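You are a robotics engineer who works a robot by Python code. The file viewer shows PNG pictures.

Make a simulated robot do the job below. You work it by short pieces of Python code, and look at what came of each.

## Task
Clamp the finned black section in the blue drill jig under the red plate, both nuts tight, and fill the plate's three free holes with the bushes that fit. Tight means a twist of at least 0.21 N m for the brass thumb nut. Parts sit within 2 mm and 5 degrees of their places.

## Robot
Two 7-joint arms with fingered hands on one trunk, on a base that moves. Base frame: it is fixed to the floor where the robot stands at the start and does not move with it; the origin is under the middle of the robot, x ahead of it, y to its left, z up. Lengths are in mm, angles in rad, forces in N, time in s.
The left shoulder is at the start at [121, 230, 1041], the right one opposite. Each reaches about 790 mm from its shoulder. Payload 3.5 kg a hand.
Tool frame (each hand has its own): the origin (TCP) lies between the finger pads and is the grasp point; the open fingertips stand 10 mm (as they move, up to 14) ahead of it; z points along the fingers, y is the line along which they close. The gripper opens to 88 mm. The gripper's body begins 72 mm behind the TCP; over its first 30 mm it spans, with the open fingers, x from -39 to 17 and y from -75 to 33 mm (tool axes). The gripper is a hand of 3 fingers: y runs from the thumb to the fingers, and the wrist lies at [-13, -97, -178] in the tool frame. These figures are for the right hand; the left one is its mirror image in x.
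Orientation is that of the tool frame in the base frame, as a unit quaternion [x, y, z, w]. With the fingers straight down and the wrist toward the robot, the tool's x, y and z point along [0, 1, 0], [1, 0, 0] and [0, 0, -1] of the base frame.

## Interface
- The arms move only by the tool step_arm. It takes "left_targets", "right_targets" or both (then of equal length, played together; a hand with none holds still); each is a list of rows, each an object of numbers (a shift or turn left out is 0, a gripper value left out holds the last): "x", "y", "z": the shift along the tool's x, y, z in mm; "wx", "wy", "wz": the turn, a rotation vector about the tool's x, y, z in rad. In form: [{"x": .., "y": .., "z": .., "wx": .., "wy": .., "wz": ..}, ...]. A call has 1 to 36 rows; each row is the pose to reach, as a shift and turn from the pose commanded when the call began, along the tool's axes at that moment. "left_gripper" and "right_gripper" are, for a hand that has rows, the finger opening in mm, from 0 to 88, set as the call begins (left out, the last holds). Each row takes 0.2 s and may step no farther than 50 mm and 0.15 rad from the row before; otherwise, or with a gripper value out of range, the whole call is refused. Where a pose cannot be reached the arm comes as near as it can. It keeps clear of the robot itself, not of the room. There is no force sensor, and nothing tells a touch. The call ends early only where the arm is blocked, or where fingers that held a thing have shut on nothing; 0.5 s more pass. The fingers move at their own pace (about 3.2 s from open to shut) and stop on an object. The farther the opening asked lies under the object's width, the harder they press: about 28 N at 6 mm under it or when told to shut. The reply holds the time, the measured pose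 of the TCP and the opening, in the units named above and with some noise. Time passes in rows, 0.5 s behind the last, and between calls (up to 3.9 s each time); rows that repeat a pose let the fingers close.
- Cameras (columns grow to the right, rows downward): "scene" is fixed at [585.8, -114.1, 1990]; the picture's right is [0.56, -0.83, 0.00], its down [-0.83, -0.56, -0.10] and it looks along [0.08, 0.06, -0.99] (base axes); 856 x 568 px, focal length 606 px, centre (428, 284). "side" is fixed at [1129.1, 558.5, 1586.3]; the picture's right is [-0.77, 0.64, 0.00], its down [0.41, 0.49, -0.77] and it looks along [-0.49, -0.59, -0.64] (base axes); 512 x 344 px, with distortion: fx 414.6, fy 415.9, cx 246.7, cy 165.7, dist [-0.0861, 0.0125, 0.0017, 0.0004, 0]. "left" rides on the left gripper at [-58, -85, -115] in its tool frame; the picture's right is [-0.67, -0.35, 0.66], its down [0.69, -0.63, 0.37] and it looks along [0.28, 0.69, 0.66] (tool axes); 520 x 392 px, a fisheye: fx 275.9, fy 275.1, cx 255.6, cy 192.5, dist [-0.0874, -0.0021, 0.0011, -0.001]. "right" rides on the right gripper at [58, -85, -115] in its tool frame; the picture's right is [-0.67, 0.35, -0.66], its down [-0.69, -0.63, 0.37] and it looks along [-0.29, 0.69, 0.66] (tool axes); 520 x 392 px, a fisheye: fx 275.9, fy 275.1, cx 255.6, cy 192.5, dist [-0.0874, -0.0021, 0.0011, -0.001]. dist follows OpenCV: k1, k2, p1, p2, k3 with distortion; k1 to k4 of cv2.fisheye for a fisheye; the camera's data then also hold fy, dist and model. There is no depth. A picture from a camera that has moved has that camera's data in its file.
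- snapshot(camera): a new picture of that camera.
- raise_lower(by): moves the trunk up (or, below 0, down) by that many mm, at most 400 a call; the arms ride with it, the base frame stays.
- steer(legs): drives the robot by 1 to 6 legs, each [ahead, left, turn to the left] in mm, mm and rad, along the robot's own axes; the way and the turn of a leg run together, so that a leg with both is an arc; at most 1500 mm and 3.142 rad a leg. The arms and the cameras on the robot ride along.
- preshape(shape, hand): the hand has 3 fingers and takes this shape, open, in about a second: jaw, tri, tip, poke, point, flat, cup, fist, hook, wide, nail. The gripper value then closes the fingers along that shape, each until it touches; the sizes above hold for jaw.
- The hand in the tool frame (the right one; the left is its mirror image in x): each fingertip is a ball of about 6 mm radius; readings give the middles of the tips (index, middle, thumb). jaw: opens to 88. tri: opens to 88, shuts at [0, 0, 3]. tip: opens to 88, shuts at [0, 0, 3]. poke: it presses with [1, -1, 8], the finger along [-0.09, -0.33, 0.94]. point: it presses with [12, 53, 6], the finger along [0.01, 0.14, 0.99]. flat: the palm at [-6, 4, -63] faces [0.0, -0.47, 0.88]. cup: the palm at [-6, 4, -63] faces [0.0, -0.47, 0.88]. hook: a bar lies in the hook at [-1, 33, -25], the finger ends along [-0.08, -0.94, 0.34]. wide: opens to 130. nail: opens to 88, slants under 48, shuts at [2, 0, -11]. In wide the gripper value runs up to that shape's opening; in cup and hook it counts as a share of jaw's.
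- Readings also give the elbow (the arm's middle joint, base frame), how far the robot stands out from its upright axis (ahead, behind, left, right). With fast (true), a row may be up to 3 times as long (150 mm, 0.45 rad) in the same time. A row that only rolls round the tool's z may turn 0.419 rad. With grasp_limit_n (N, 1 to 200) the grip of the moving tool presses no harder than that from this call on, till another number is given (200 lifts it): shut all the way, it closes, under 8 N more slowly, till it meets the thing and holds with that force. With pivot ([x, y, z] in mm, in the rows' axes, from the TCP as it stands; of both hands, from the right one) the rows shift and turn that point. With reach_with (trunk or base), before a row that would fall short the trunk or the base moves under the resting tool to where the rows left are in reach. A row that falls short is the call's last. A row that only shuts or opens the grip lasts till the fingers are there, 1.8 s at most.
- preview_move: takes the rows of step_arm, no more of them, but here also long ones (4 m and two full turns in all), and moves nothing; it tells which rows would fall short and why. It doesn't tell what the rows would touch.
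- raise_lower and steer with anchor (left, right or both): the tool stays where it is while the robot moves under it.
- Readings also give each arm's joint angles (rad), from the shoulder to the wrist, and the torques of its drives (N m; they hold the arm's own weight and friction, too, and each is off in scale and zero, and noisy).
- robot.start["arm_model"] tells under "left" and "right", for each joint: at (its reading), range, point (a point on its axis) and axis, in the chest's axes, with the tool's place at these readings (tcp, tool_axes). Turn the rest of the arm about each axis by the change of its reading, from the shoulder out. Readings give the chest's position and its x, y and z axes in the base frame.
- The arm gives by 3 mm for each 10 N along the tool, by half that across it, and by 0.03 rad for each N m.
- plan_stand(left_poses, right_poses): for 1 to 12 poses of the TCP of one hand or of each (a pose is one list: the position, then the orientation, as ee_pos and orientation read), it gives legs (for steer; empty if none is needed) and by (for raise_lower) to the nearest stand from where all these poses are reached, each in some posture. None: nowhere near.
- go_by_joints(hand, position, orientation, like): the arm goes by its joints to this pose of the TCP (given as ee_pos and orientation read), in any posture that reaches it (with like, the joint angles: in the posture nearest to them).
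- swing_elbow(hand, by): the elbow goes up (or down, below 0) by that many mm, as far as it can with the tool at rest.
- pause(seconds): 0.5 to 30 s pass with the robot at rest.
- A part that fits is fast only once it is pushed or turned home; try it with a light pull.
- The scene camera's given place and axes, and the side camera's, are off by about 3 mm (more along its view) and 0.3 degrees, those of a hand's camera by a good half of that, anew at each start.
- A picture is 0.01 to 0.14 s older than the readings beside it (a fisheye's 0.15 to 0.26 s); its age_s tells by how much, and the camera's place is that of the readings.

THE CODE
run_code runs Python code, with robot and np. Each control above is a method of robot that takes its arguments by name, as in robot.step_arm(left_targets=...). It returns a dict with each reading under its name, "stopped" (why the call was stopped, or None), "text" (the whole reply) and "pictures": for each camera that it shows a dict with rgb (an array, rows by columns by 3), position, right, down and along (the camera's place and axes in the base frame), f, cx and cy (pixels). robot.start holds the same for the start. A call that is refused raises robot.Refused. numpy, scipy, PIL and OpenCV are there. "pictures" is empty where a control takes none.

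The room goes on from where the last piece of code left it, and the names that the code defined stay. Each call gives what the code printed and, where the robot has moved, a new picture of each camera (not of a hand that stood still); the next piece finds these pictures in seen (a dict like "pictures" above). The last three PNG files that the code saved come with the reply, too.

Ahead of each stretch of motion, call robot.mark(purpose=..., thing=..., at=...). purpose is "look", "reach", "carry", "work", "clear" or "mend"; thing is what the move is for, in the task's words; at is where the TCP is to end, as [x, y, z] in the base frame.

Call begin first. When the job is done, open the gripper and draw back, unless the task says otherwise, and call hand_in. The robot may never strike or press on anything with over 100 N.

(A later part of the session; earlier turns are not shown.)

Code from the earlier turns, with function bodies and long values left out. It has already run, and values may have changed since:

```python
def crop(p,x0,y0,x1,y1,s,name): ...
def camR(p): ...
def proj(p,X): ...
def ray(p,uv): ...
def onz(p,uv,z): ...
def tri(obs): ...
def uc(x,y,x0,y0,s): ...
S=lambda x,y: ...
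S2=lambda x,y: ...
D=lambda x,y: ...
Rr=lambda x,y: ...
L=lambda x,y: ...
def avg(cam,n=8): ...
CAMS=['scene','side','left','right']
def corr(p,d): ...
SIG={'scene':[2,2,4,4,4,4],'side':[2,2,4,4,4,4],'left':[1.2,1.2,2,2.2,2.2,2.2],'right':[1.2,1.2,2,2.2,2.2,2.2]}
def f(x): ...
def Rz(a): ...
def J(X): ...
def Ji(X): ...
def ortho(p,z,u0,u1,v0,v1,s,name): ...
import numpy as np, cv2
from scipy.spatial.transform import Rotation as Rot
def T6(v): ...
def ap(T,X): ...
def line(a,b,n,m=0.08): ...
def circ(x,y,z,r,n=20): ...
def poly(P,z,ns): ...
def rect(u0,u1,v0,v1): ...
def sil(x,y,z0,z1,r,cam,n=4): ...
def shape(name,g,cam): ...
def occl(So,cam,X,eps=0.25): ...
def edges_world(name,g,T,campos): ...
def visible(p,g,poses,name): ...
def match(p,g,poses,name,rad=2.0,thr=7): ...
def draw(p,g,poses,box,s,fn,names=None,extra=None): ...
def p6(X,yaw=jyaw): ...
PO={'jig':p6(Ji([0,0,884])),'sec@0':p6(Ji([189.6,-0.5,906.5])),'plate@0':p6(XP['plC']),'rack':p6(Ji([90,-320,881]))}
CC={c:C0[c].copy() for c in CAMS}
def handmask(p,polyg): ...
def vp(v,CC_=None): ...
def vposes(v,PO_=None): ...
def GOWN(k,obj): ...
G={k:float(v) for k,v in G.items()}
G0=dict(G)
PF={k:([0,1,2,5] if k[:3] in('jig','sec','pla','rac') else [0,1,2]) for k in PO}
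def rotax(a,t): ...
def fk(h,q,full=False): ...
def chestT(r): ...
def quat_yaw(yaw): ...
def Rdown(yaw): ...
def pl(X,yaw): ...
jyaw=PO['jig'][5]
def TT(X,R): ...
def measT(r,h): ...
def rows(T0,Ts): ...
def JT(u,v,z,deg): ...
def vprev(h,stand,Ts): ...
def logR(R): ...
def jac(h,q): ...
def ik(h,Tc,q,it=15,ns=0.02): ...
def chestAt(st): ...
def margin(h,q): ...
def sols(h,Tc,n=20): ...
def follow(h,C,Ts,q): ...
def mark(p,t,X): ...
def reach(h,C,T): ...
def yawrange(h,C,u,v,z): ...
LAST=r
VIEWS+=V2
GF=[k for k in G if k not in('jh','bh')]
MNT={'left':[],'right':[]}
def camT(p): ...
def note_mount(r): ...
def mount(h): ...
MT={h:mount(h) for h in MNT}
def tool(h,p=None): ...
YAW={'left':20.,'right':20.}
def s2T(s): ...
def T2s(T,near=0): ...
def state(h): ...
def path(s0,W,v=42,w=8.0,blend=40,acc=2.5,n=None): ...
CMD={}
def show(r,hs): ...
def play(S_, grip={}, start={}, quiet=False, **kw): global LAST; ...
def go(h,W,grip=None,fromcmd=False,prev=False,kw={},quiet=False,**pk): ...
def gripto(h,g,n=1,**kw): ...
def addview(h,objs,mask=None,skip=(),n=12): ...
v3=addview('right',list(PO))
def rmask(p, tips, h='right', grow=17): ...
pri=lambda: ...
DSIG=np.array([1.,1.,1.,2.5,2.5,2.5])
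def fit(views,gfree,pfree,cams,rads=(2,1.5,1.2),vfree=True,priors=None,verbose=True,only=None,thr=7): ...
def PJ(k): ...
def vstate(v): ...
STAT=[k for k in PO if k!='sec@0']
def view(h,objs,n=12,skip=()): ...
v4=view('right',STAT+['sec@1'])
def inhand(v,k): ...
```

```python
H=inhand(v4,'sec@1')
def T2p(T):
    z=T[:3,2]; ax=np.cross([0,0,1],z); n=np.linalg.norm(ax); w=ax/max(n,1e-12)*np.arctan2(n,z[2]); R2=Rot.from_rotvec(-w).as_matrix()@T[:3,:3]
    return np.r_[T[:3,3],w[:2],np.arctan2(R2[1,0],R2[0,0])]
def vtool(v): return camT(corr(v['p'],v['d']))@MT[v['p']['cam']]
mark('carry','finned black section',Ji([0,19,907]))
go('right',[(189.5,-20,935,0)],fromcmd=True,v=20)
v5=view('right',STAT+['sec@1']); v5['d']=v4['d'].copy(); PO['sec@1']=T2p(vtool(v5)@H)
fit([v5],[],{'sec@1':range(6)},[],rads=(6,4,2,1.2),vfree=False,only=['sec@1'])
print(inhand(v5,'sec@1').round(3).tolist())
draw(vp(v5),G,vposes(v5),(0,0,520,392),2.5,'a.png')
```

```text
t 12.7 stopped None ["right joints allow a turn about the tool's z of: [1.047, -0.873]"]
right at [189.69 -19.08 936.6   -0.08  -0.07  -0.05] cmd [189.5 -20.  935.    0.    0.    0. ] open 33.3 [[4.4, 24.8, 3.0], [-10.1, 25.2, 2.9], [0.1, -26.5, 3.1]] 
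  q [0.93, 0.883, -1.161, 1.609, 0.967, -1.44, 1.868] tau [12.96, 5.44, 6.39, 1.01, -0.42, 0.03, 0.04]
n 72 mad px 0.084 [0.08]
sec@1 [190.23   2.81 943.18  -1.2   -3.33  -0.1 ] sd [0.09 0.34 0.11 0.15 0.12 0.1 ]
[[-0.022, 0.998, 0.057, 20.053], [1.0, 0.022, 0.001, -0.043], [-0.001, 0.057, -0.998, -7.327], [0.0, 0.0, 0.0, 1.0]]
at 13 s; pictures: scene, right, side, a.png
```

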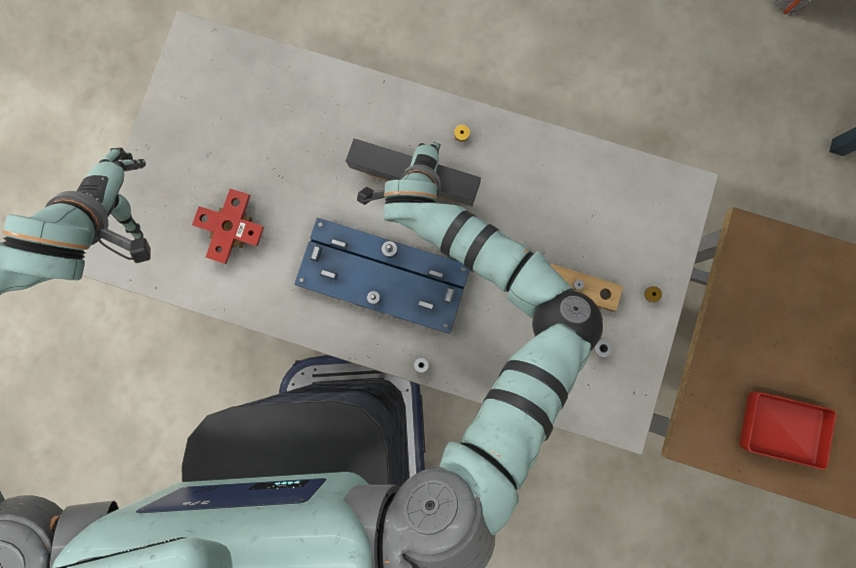

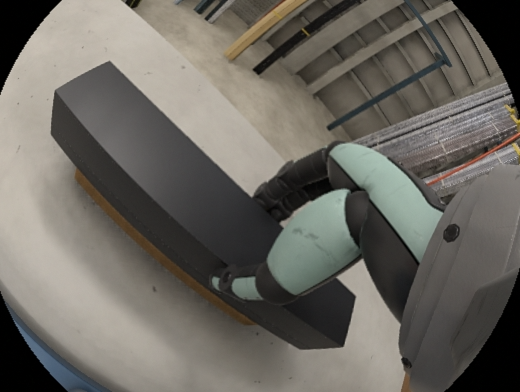

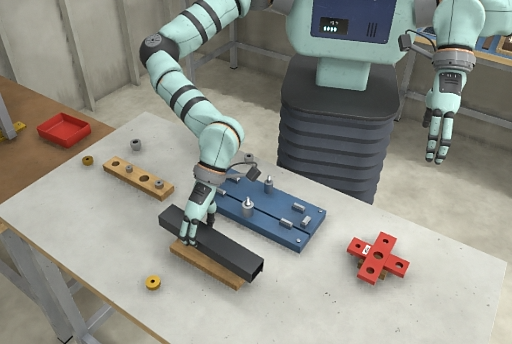

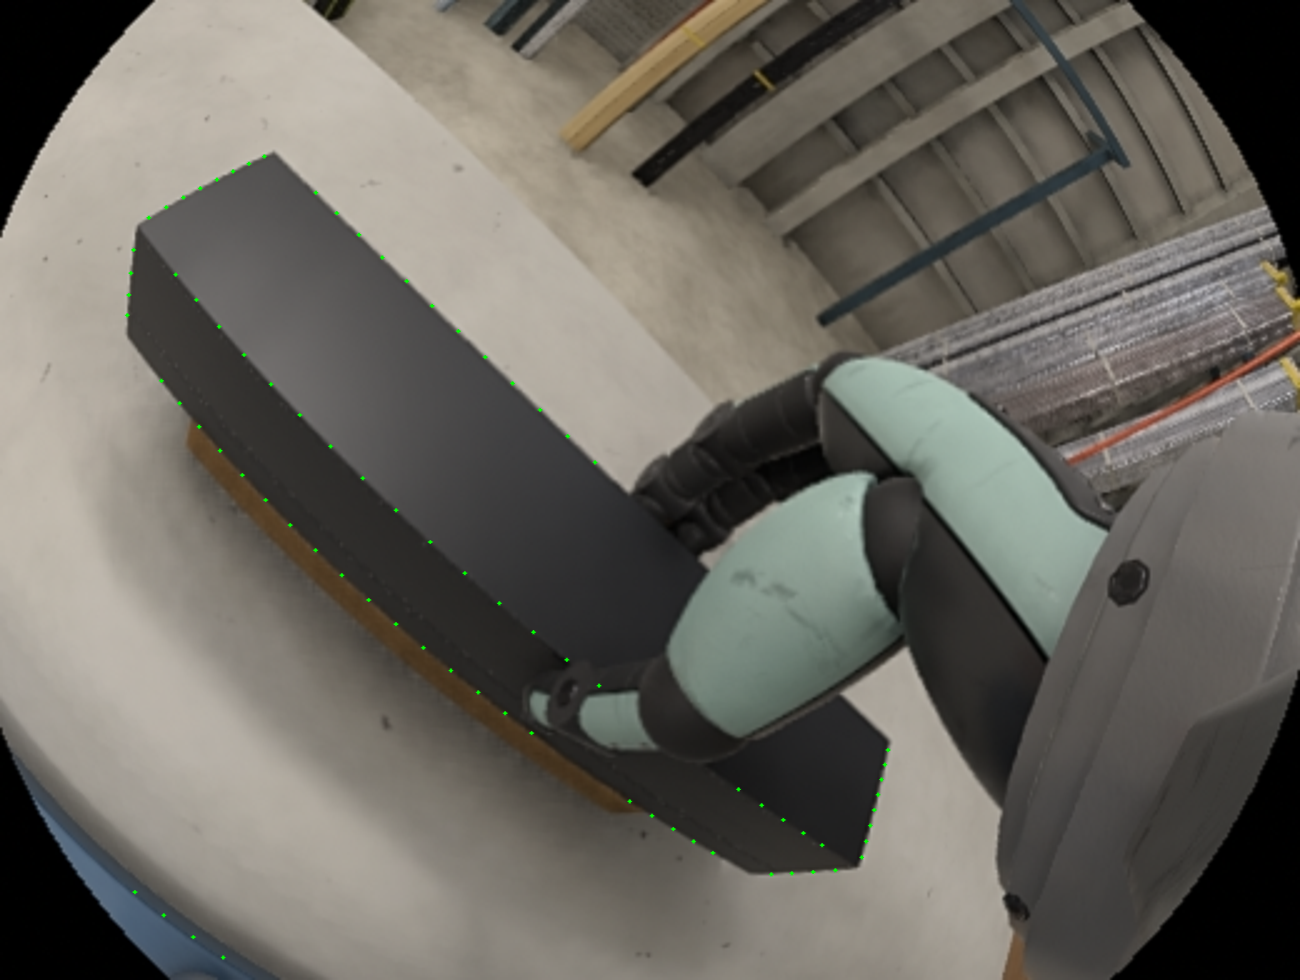

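```python
r=robot.pause(seconds=0.5); LAST=r; note_mount(r); print(r['time'],state('right'))
v6=view('right',STAT+['sec@1']); v6['d']=v4['d'].copy()
fit([v6],[],{'sec@1':range(6)},[],rads=(6,4,2,1.2),vfree=False,only=['sec@1'])
print(inhand(v6,'sec@1').round(3).tolist())
```

```text
13.2 [189.47 -18.66 936.38   0.05  -0.2   -0.02]
n 71 mad px 0.093 [0.09]
sec@1 [189.76   3.24 942.85  -0.56  -3.66  -0.08] sd [0.09 0.34 0.11 0.15 0.12 0.1 ]
[[-0.012, 0.998, 0.061, 20.049], [1.0, 0.012, 0.001, -0.249], [-0.0, 0.061, -0.998, -7.265], [0.0, 0.0, 0.0, 1.0]]
at 13 s; pictures: scene, side
```

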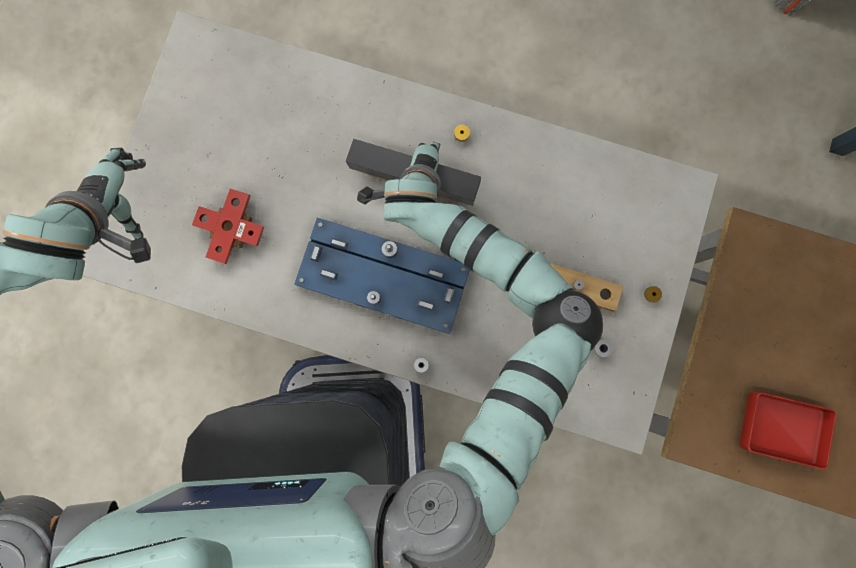

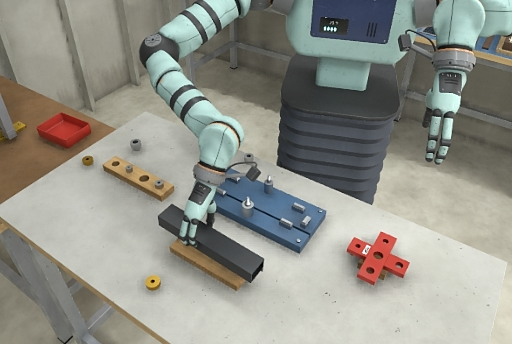

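```python
H=inhand(v6,'sec@1')
def jigT(u,v,z,deg=0): return T6(PO['jig'])@TT([u,v,z],Rz(np.radians(deg)))
s=T2s(jigT(0,0,30+65,180)@np.linalg.inv(H),180); print(s)
W=[(180,-20,1020,15),np.r_[s[0]+5,s[1],1022,s[3:]],s]
go('right',W,fromcmd=True,prev=True,w=7.5,blend=45)
```

```text
[ -1.31  19.17 972.25 180.72  -3.49  -0.01]
27 every row is in reach
right fingertips at the last pose, as now bent (base frame): [[617.0, 38.0, 970.0], [613.0, 50.0, 970.0], [664.0, 57.0, 970.0]]
at 13 s; pictures: scene, side
```

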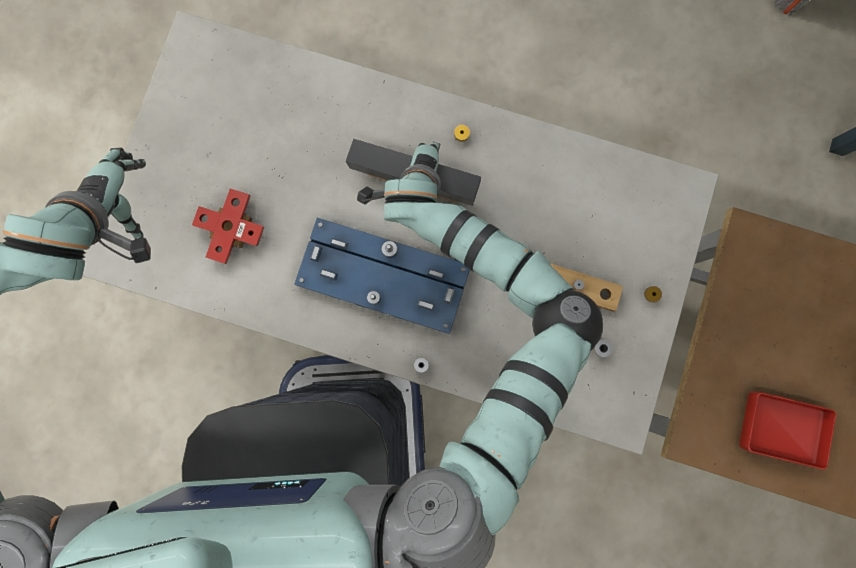

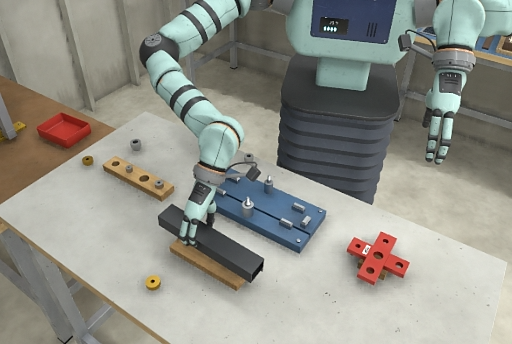

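```python
go('right',W,fromcmd=True,w=7.5,blend=45,acc=3)
def locate(h,objs,held=None,H=None,free=range(6),rads=(5,3,2,1.2),skip=(),fn='a.png',box=(0,0,520,392),sc=2.5,d0=None):
    v=view(h,objs+([held] if held else []),skip=skip)
    if d0 is not None: v['d']=np.array(d0,float)
    if held:
        PO[held]=T2p(vtool(v)@H)
        fit([v],[],{held:free},[],rads=rads,vfree=False,only=[held],verbose=False)
    fit([v],[],{held:free} if held else {},[],rads=(4,2.5,1.5,1.2))
    print('vstate',vstate(v),'cmd',CMD.get(h))
    if fn: draw(vp(v),G,vposes(v),box,sc,fn)
    return v
v7=locate('right',STAT,'sec@1',H,rads=(8,5,3,2,1.2))
print(inhand(v7,'sec@1').round(3).tolist()); print(PJ('jig'))
```

```text
t 19.1 stopped None ["right joints allow a turn about the tool's z of: [3.316, -2.793]"]
right at [ -3.13  18.11 974.65 180.71  -3.45   0.21] cmd [ -1.31  19.17 972.25 180.72  -3.49  -0.01] open 32.9 [[5.3, 24.3, 3.3], [-8.9, 25.1, 3.4], [-1.0, -25.4, 2.4]] 
  q [1.094, 0.726, -1.199, 1.501, 2.56, -2.019, -1.147] tau [12.73, 3.98, 6.03, 0.84, 0.34, 0.23, 0.05]
n 336 mad px 0.103 [0.1]
sec@1 [  -1.81    0.02  983.82 -178.51    0.53    0.36] sd [0.15 0.35 0.17 0.15 0.13 0.1 ]
 d right [ 1.3   0.82 -0.46 -1.48 -0.75 -0.81] in J [0.37 1.35 0.77]
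vstate [ -2.97  19.38 975.54 180.71  -3.49   0.31] cmd [ -1.31  19.17 972.25 180.72  -3.49  -0.01]
[[0.014, 0.997, 0.07, 19.84], [1.0, -0.014, -0.0, -0.87], [0.001, 0.07, -0.998, -7.093], [0.0, 0.0, 0.0, 1.0]]
[ -0.81  -0.39 885.72   0.     0.     0.  ]
at 19 s; pictures: scene, right, side, a.png
```

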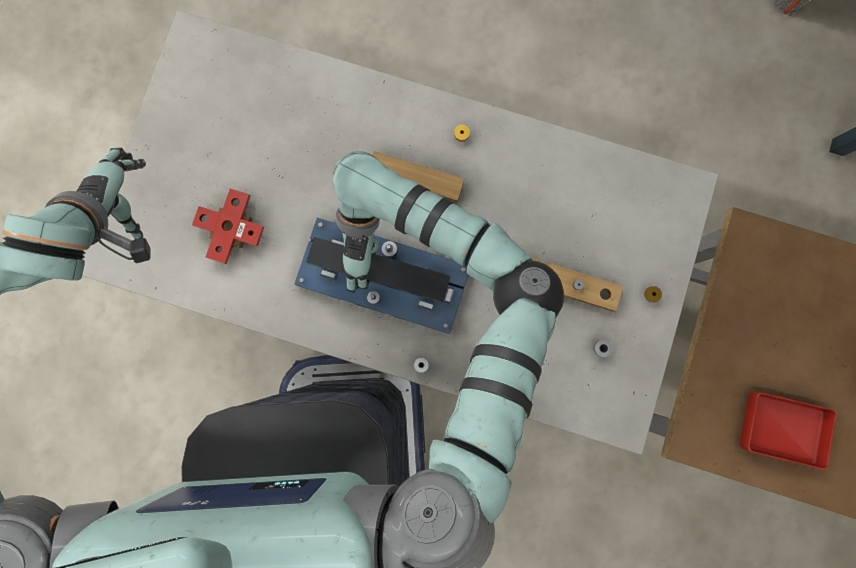

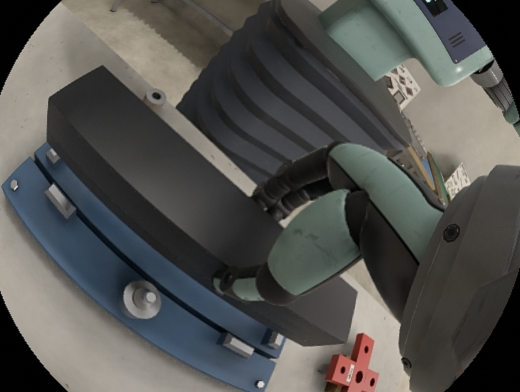

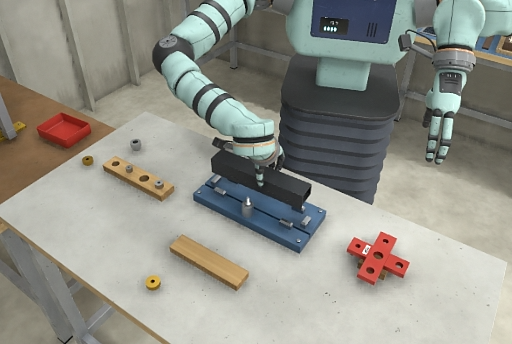

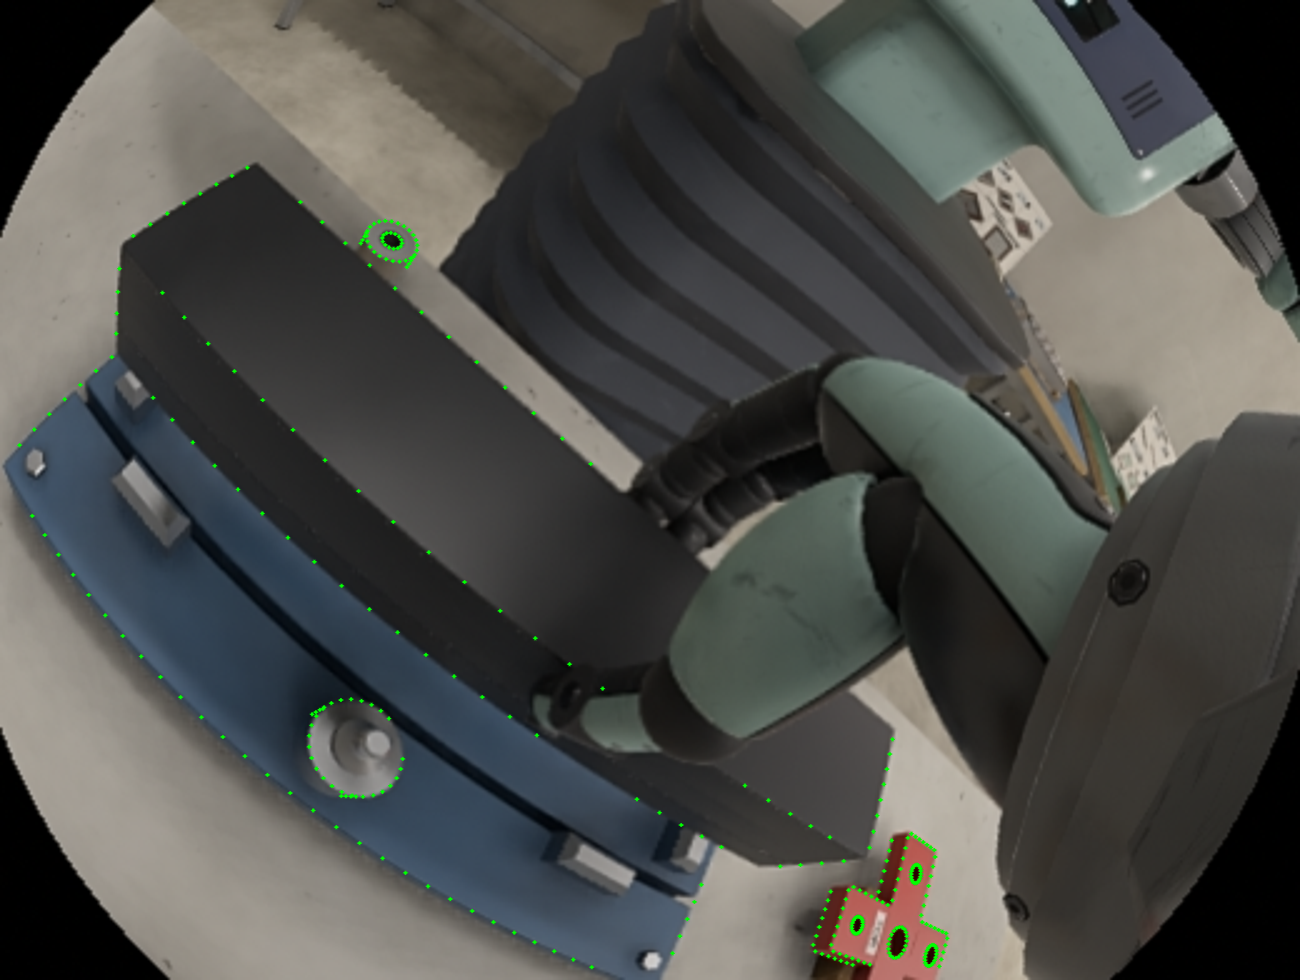

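```python
PO['sec@7']=PO['sec@1'].copy(); v7['objs']=STAT+['sec@7']; VIEWS.append(v7); PF['sec@7']=list(range(6))
H=inhand(v7,'sec@7'); CMD['right']=vstate(v7)
s=T2s(jigT(0,0,57,180.3)@np.linalg.inv(H),180); s1=s.copy(); s1[2]+=18
go('right',[s1,s],fromcmd=True,v=18)
v8=locate('right',STAT,'sec@1',H,d0=v7['d'])
print(inhand(v8,'sec@1').round(3).tolist()); print(PJ('jig'))
```

```text
t 20.4 stopped None ["right joints allow a turn about the tool's z of: [3.84, -2.618]"]
right at [ -1.39  18.98 931.67 179.54  -3.74  -0.21] cmd [ -1.52  18.91 934.25 179.51  -4.02   0.03] open 33.0 [[5.3, 24.3, 3.3], [-8.9, 25.1, 3.4], [0.8, -26.5, 3.2]] 
  q [1.026, 0.665, -1.197, 1.41, 2.454, -1.984, -1.213] tau [12.47, 4.73, 5.78, 1.41, 0.28, 0.2, 0.13]
n 347 mad px 0.111 [0.11]
sec@1 [  -0.04   -0.79  941.85 -181.86    0.84   -0.14] sd [0.12 0.38 0.16 0.17 0.14 0.11]
 d right [ 1.34  0.52 -2.09 -1.15  0.36 -0.96] in J [1.31 0.78 2.03]
vstate [ -0.19  19.59 933.7  179.56  -3.82  -0.16] cmd [ -1.52  18.91 934.25 179.51  -4.02   0.03]
[[-0.025, 0.996, 0.081, 20.882], [1.0, 0.025, -0.001, -0.337], [-0.003, 0.081, -0.997, -6.782], [0.0, 0.0, 0.0, 1.0]]
[ -0.81  -0.39 885.72   0.     0.     0.  ]
at 20 s; pictures: scene, right, side, a.png
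```

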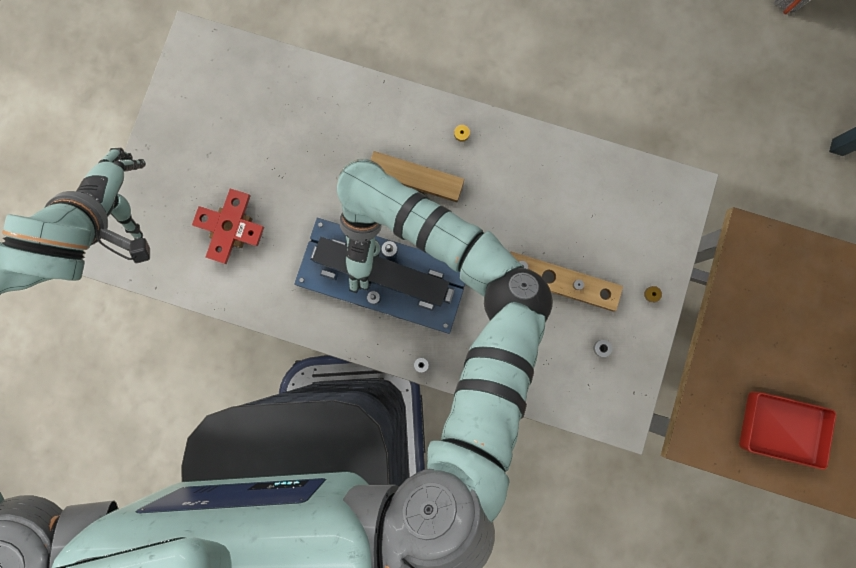

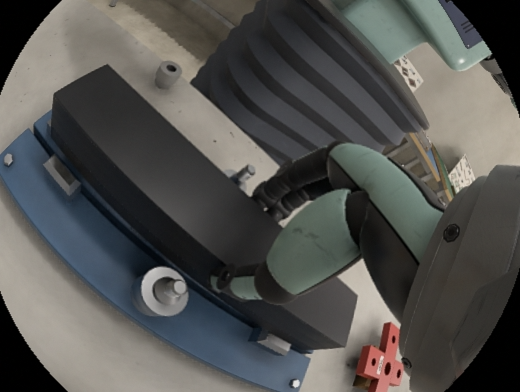

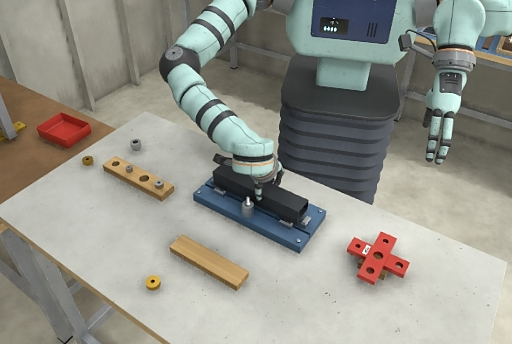

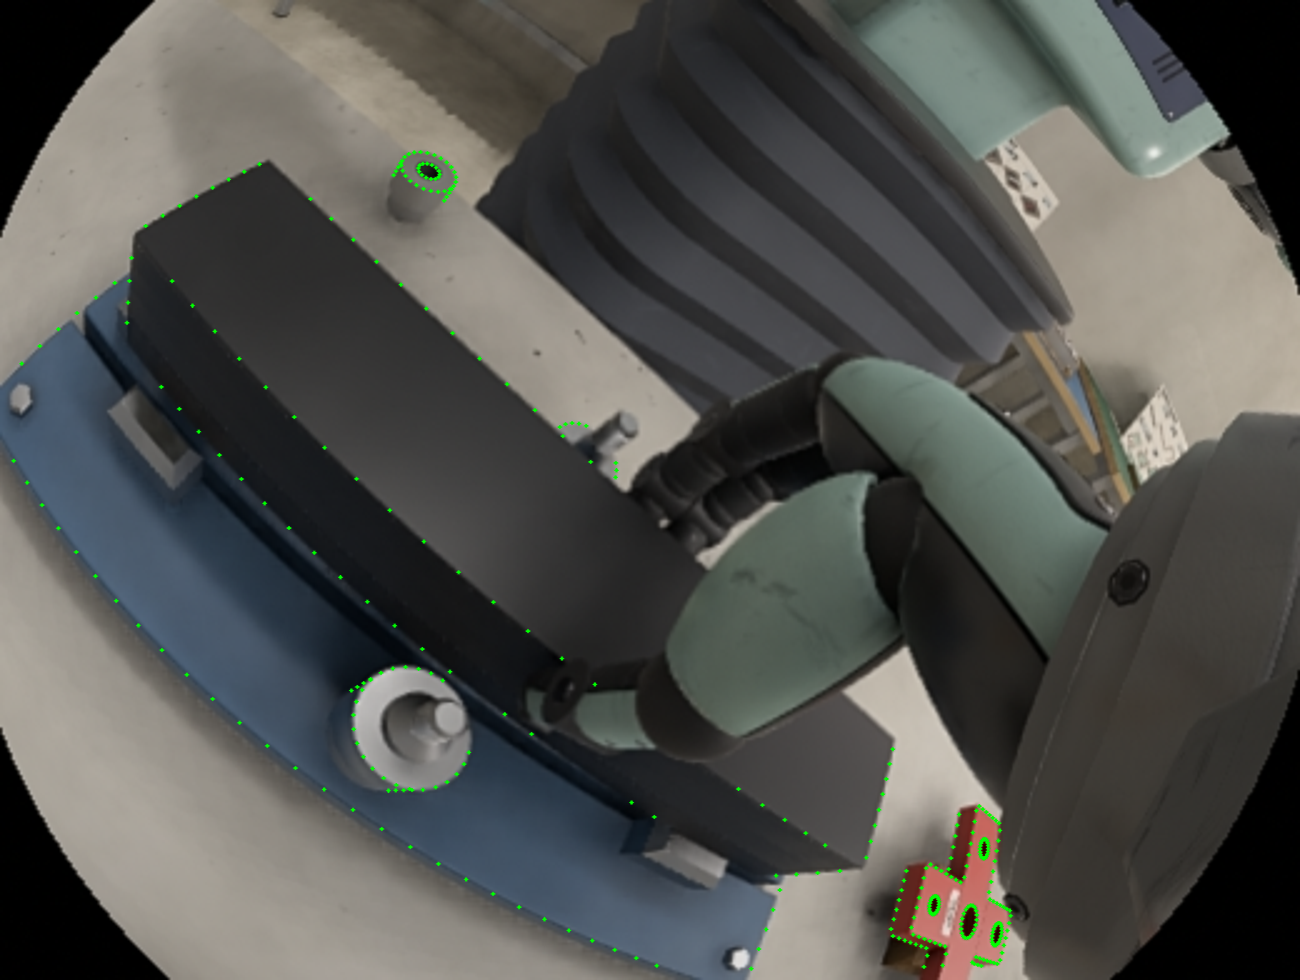

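```python
PO['sec@8']=PO['sec@1'].copy(); v8['objs']=STAT+['sec@8']; VIEWS.append(v8); PF['sec@8']=list(range(6))
H=inhand(v8,'sec@8'); CMD['right']=vstate(v8)
s=T2s(jigT(-0.4,0,45,179.6)@np.linalg.inv(H),180); s1=s.copy(); s1[2]+=10
print(s)
play({'right':[s1,(s1+s)/2,s]},{},{'right':CMD['right']})
v9=locate('right',STAT,'sec@1',H,d0=v8['d'])
print(inhand(v9,'sec@1').round(3).tolist()); print(PJ('jig'))
```

```text
[ -1.9   19.86 922.26 181.02  -4.66  -0.14]
t 21.4 stopped None ["right joints allow a turn about the tool's z of: [3.84, -2.618]"]
right at [ -3.63  20.66 920.04 180.58  -4.88  -0.05] cmd [ -1.9   19.86 922.26 181.02  -4.66  -0.14] open 32.7 [[5.3, 24.3, 3.3], [-8.9, 25.1, 3.4], [0.3, -25.9, 3.0]] 
  q [1.021, 0.635, -1.213, 1.375, 2.443, -1.995, -1.223] tau [13.06, 4.61, 5.6, 1.54, 0.33, 0.16, 0.1]
n 264 mad px 0.124 [0.12]
sec@1 [  -1.61    0.3   931.98 -180.72   -1.44    0.04] sd [0.11 0.4  0.15 0.17 0.17 0.12]
 d right [ 1.02 -0.57 -3.18  0.25 -0.49  0.13] in J [ 1.5  -0.35  3.02]
vstate [ -2.13  20.39 923.09 180.57  -4.85  -0.04] cmd [ -1.9   19.86 922.26 181.02  -4.66  -0.14]
[[-0.022, 0.998, 0.06, 20.777], [1.0, 0.022, -0.001, -0.326], [-0.002, 0.06, -0.998, -7.152], [0.0, 0.0, 0.0, 1.0]]
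[ -0.81  -0.39 885.72   0.     0.     0.  ]
at 21 s; pictures: scene, right, side, a.png
```

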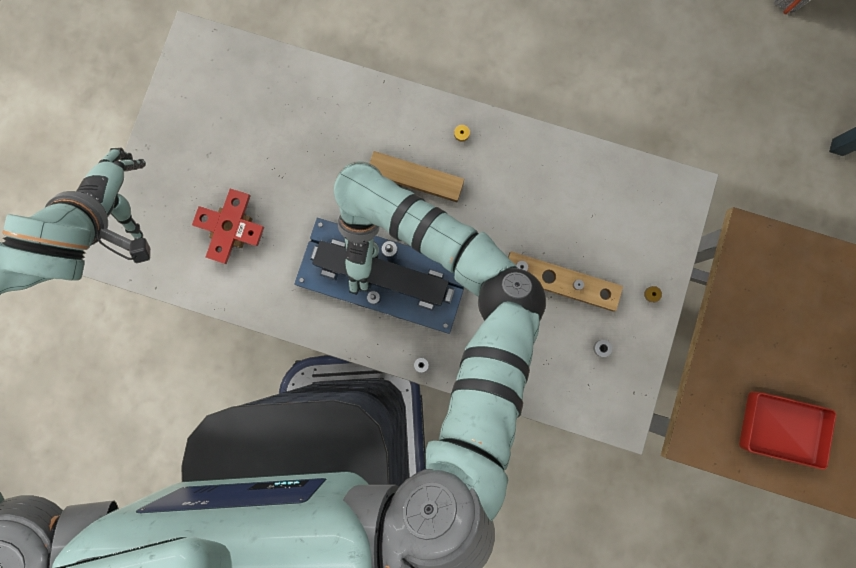

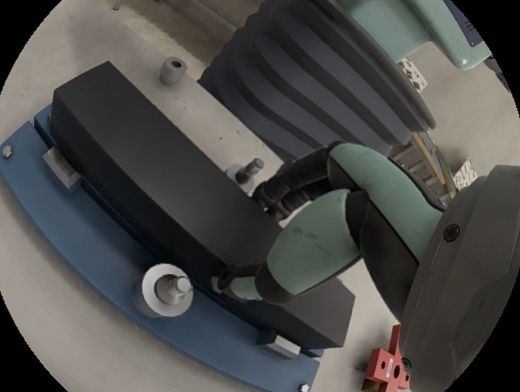

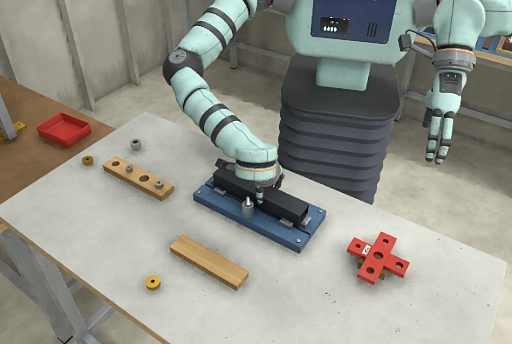

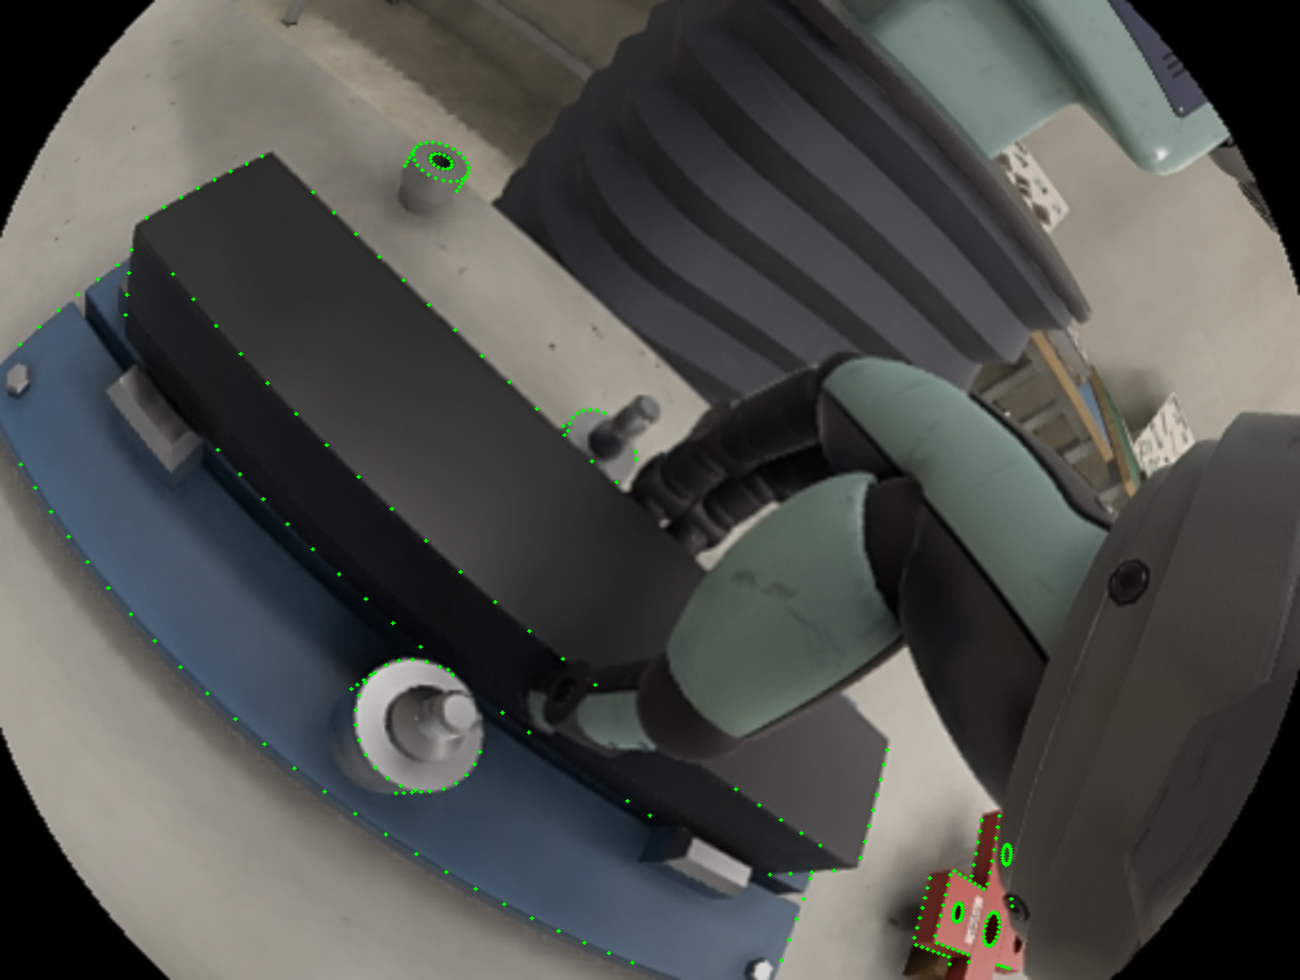

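```python
s=CMD['right']+[1.1,-0.6,-9,0.4,0.6,0]; s1=s.copy(); s1[2]+=7.5
play({'right':[s1,(s1+s)/2,s]},{},{'right':CMD['right']})
H=inhand(v9,'sec@1')
v10=locate('right',STAT,'sec@1',H,d0=v9['d'])
print(inhand(v10,'sec@1').round(3).tolist()); print(PJ('jig'))
```

```text
t 22.4 stopped None ["right joints allow a turn about the tool's z of: [4.014, -2.618]"]
right at [ -1.77  18.8  911.78 181.04  -4.38   0.13] cmd [ -0.8   19.26 913.26 181.42  -4.06  -0.14] open 32.7 [[5.3, 24.3, 3.3], [-9.3, 24.7, 3.6], [0.3, -25.9, 3.0]] 
  q [1.005, 0.623, -1.208, 1.346, 2.426, -1.995, -1.258] tau [12.82, 3.84, 5.38, 1.26, 0.28, 0.1, 0.04]
n 261 mad px 0.134 [0.13]
sec@1 [   1.01    8.35  926.45 -177.35   -4.47    1.51] sd [0.13 0.44 0.19 0.2  0.19 0.13]
 d right [ 2.33 -0.61 -2.58  1.46 -1.36 -0.4 ] in J [0.59 0.69 3.41]
vstate [ -1.09  19.76 915.24 180.94  -4.31   0.13] cmd [ -0.8   19.26 913.26 181.42  -4.06  -0.14]
[[0.031, 1.0, -0.002, 12.252], [0.999, -0.031, -0.024, -1.871], [-0.024, -0.002, -1.0, -10.323], [0.0, 0.0, 0.0, 1.0]]
[ -0.81  -0.39 885.72   0.     0.     0.  ]
at 22 s; pictures: scene, right, side, a.png
```

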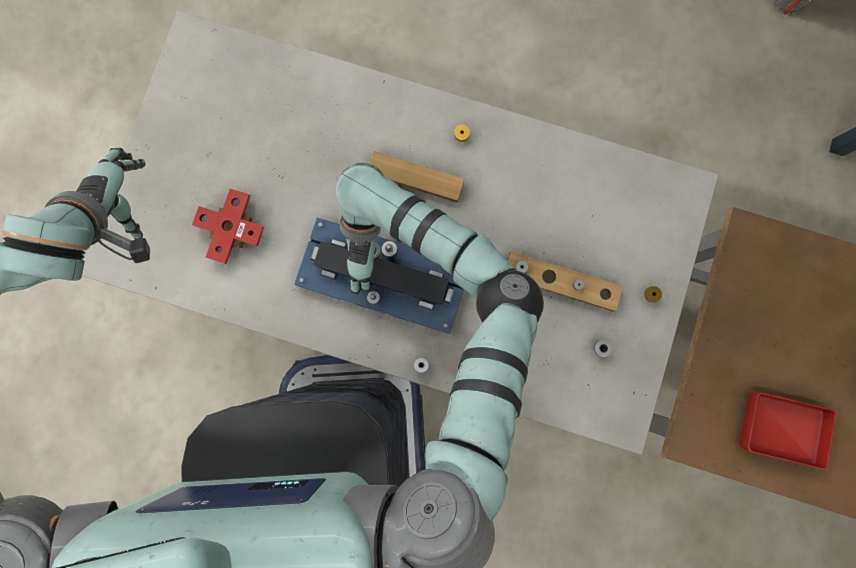

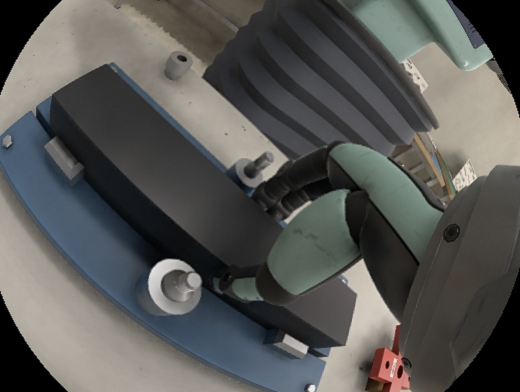

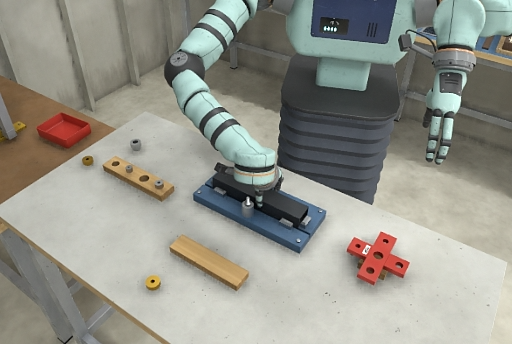

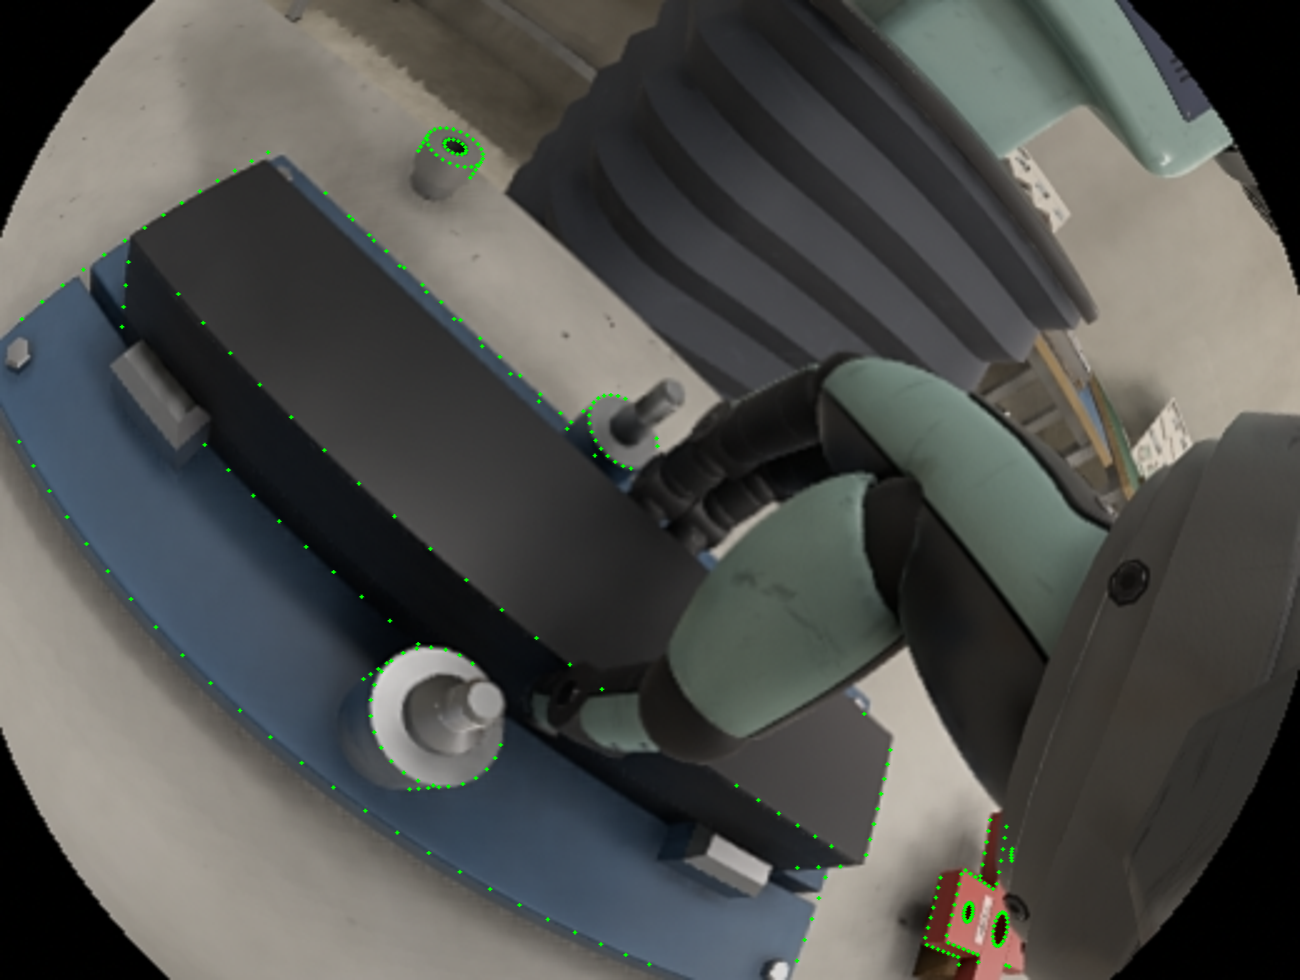

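```python
v10['d']=v9['d'].copy(); PO['sec@1']=T2p(vtool(v10)@inhand(v7,'sec@7'))
fit([v10],[],{'sec@1':range(6)},[],rads=(2,1.5,1.2)); print(vstate(v10)); print(inhand(v10,'sec@1').round(3).tolist())
draw(vp(v10),G,vposes(v10),(0,0,520,392),2.5,'a.png')
```

```text
n 278 mad px 0.133 [0.13]
sec@1 [  -0.19    0.04  923.78 -179.65   -0.23    0.33] sd [0.13 0.65 0.17 0.24 0.33 0.19]
 d right [ 2.38 -0.58 -2.68  1.37 -1.01 -0.29] in J [0.66 0.71 3.5 ]
[ -1.01  19.74 915.3  180.96  -4.32   0.12]
[[-0.01, 0.997, 0.071, 20.293], [1.0, 0.01, -0.003, -0.463], [-0.003, 0.071, -0.997, -6.972], [0.0, 0.0, 0.0, 1.0]]
at 22 s; pictures: a.png
```

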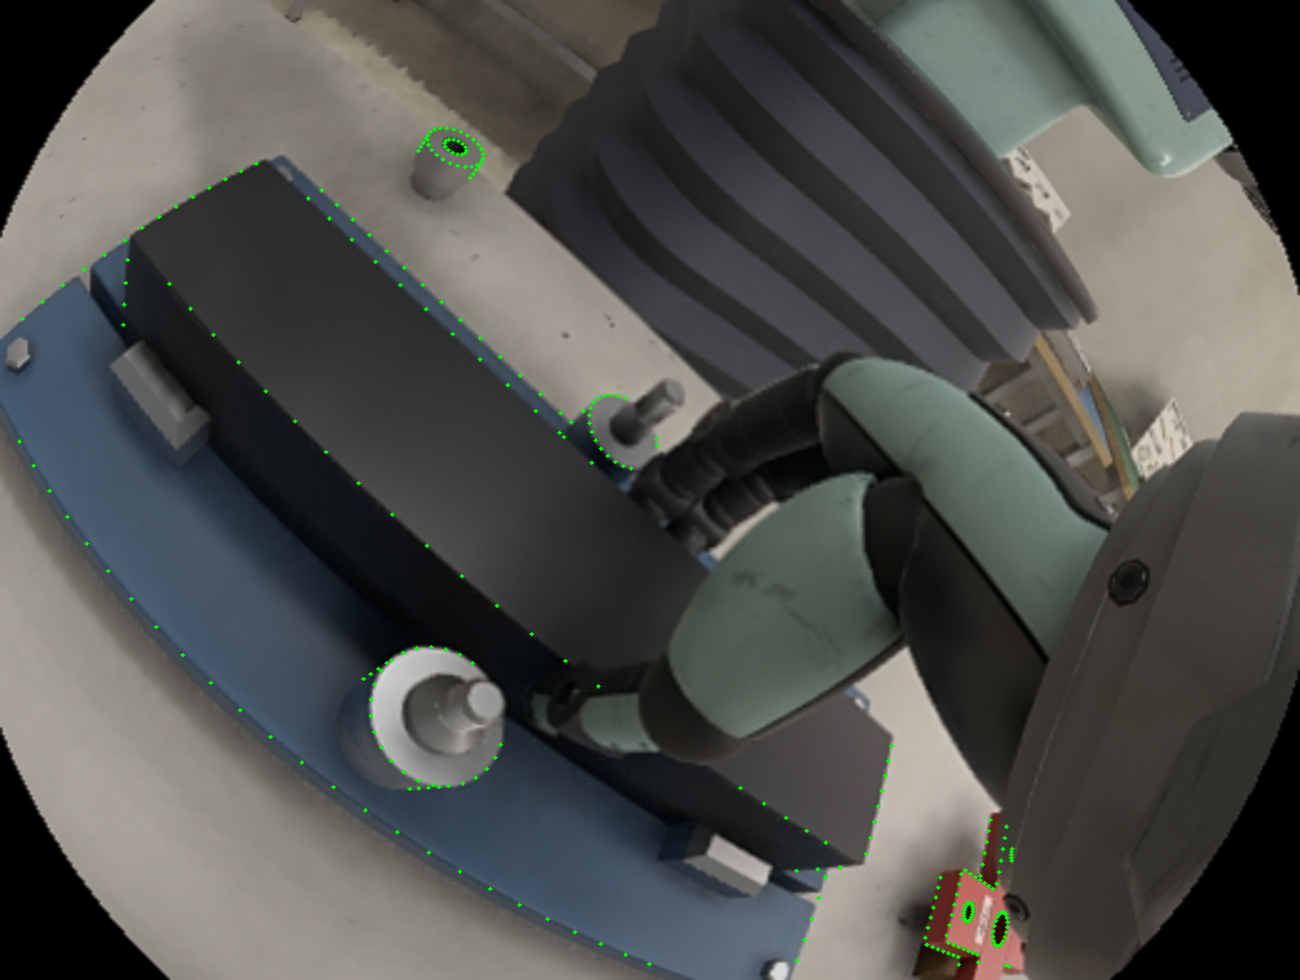

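```python
s=CMD['right']+[-0.3,-0.2,-10,0,0.2,0]
go('right',[s],fromcmd=True,v=6,acc=1.5)
H=inhand(v10,'sec@1')
v11=view('right',STAT+['sec@1']); v11['d']=v10['d'].copy(); PO['sec@1']=T2p(jigT(0,0,30,180))
fit([v11],[],{},[],rads=(3,2),only=STAT,verbose=False)
fit([v11],[],{'sec@1':range(6)},[],rads=(2,1.5,1.2)); print(vstate(v11)); print(inhand(v11,'sec@1').round(3).tolist())
draw(vp(v11),G,vposes(v11),(0,0,520,392),2.5,'a.png')
```

```text
t 23.2 stopped None ["right joints allow a turn about the tool's z of: [3.84, -2.618]"]
right at [ -2.15  19.27 906.04 181.52  -3.98  -0.42] cmd [ -1.1   19.06 903.26 181.42  -3.86  -0.14] open 32.3 [[4.3, 24.3, 2.9], [-8.3, 25.0, 2.8], [0.0, -26.5, 2.5]] 
  q [0.991, 0.613, -1.203, 1.337, 2.398, -1.986, -1.276] tau [8.22, 2.16, 2.14, 1.31, 0.11, 0.33, -0.14]
n 263 mad px 0.145 [0.14]
sec@1 [  -0.63   -0.06  916.32 -179.81    0.1     0.12] sd [0.13 0.72 0.19 0.26 0.37 0.22]
 d right [  0.56   0.48  -1.33  -0.1   -5.01 -11.63] in J [1.02 0.43 1.05]
[ -1.37  19.94 907.37 180.96  -4.28  -0.03]
[[-0.013, 0.997, 0.076, 20.62], [1.0, 0.013, -0.001, -0.401], [-0.002, 0.076, -0.997, -7.435], [0.0, 0.0, 0.0, 1.0]]
at 23 s; pictures: scene, right, side, a.png
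```

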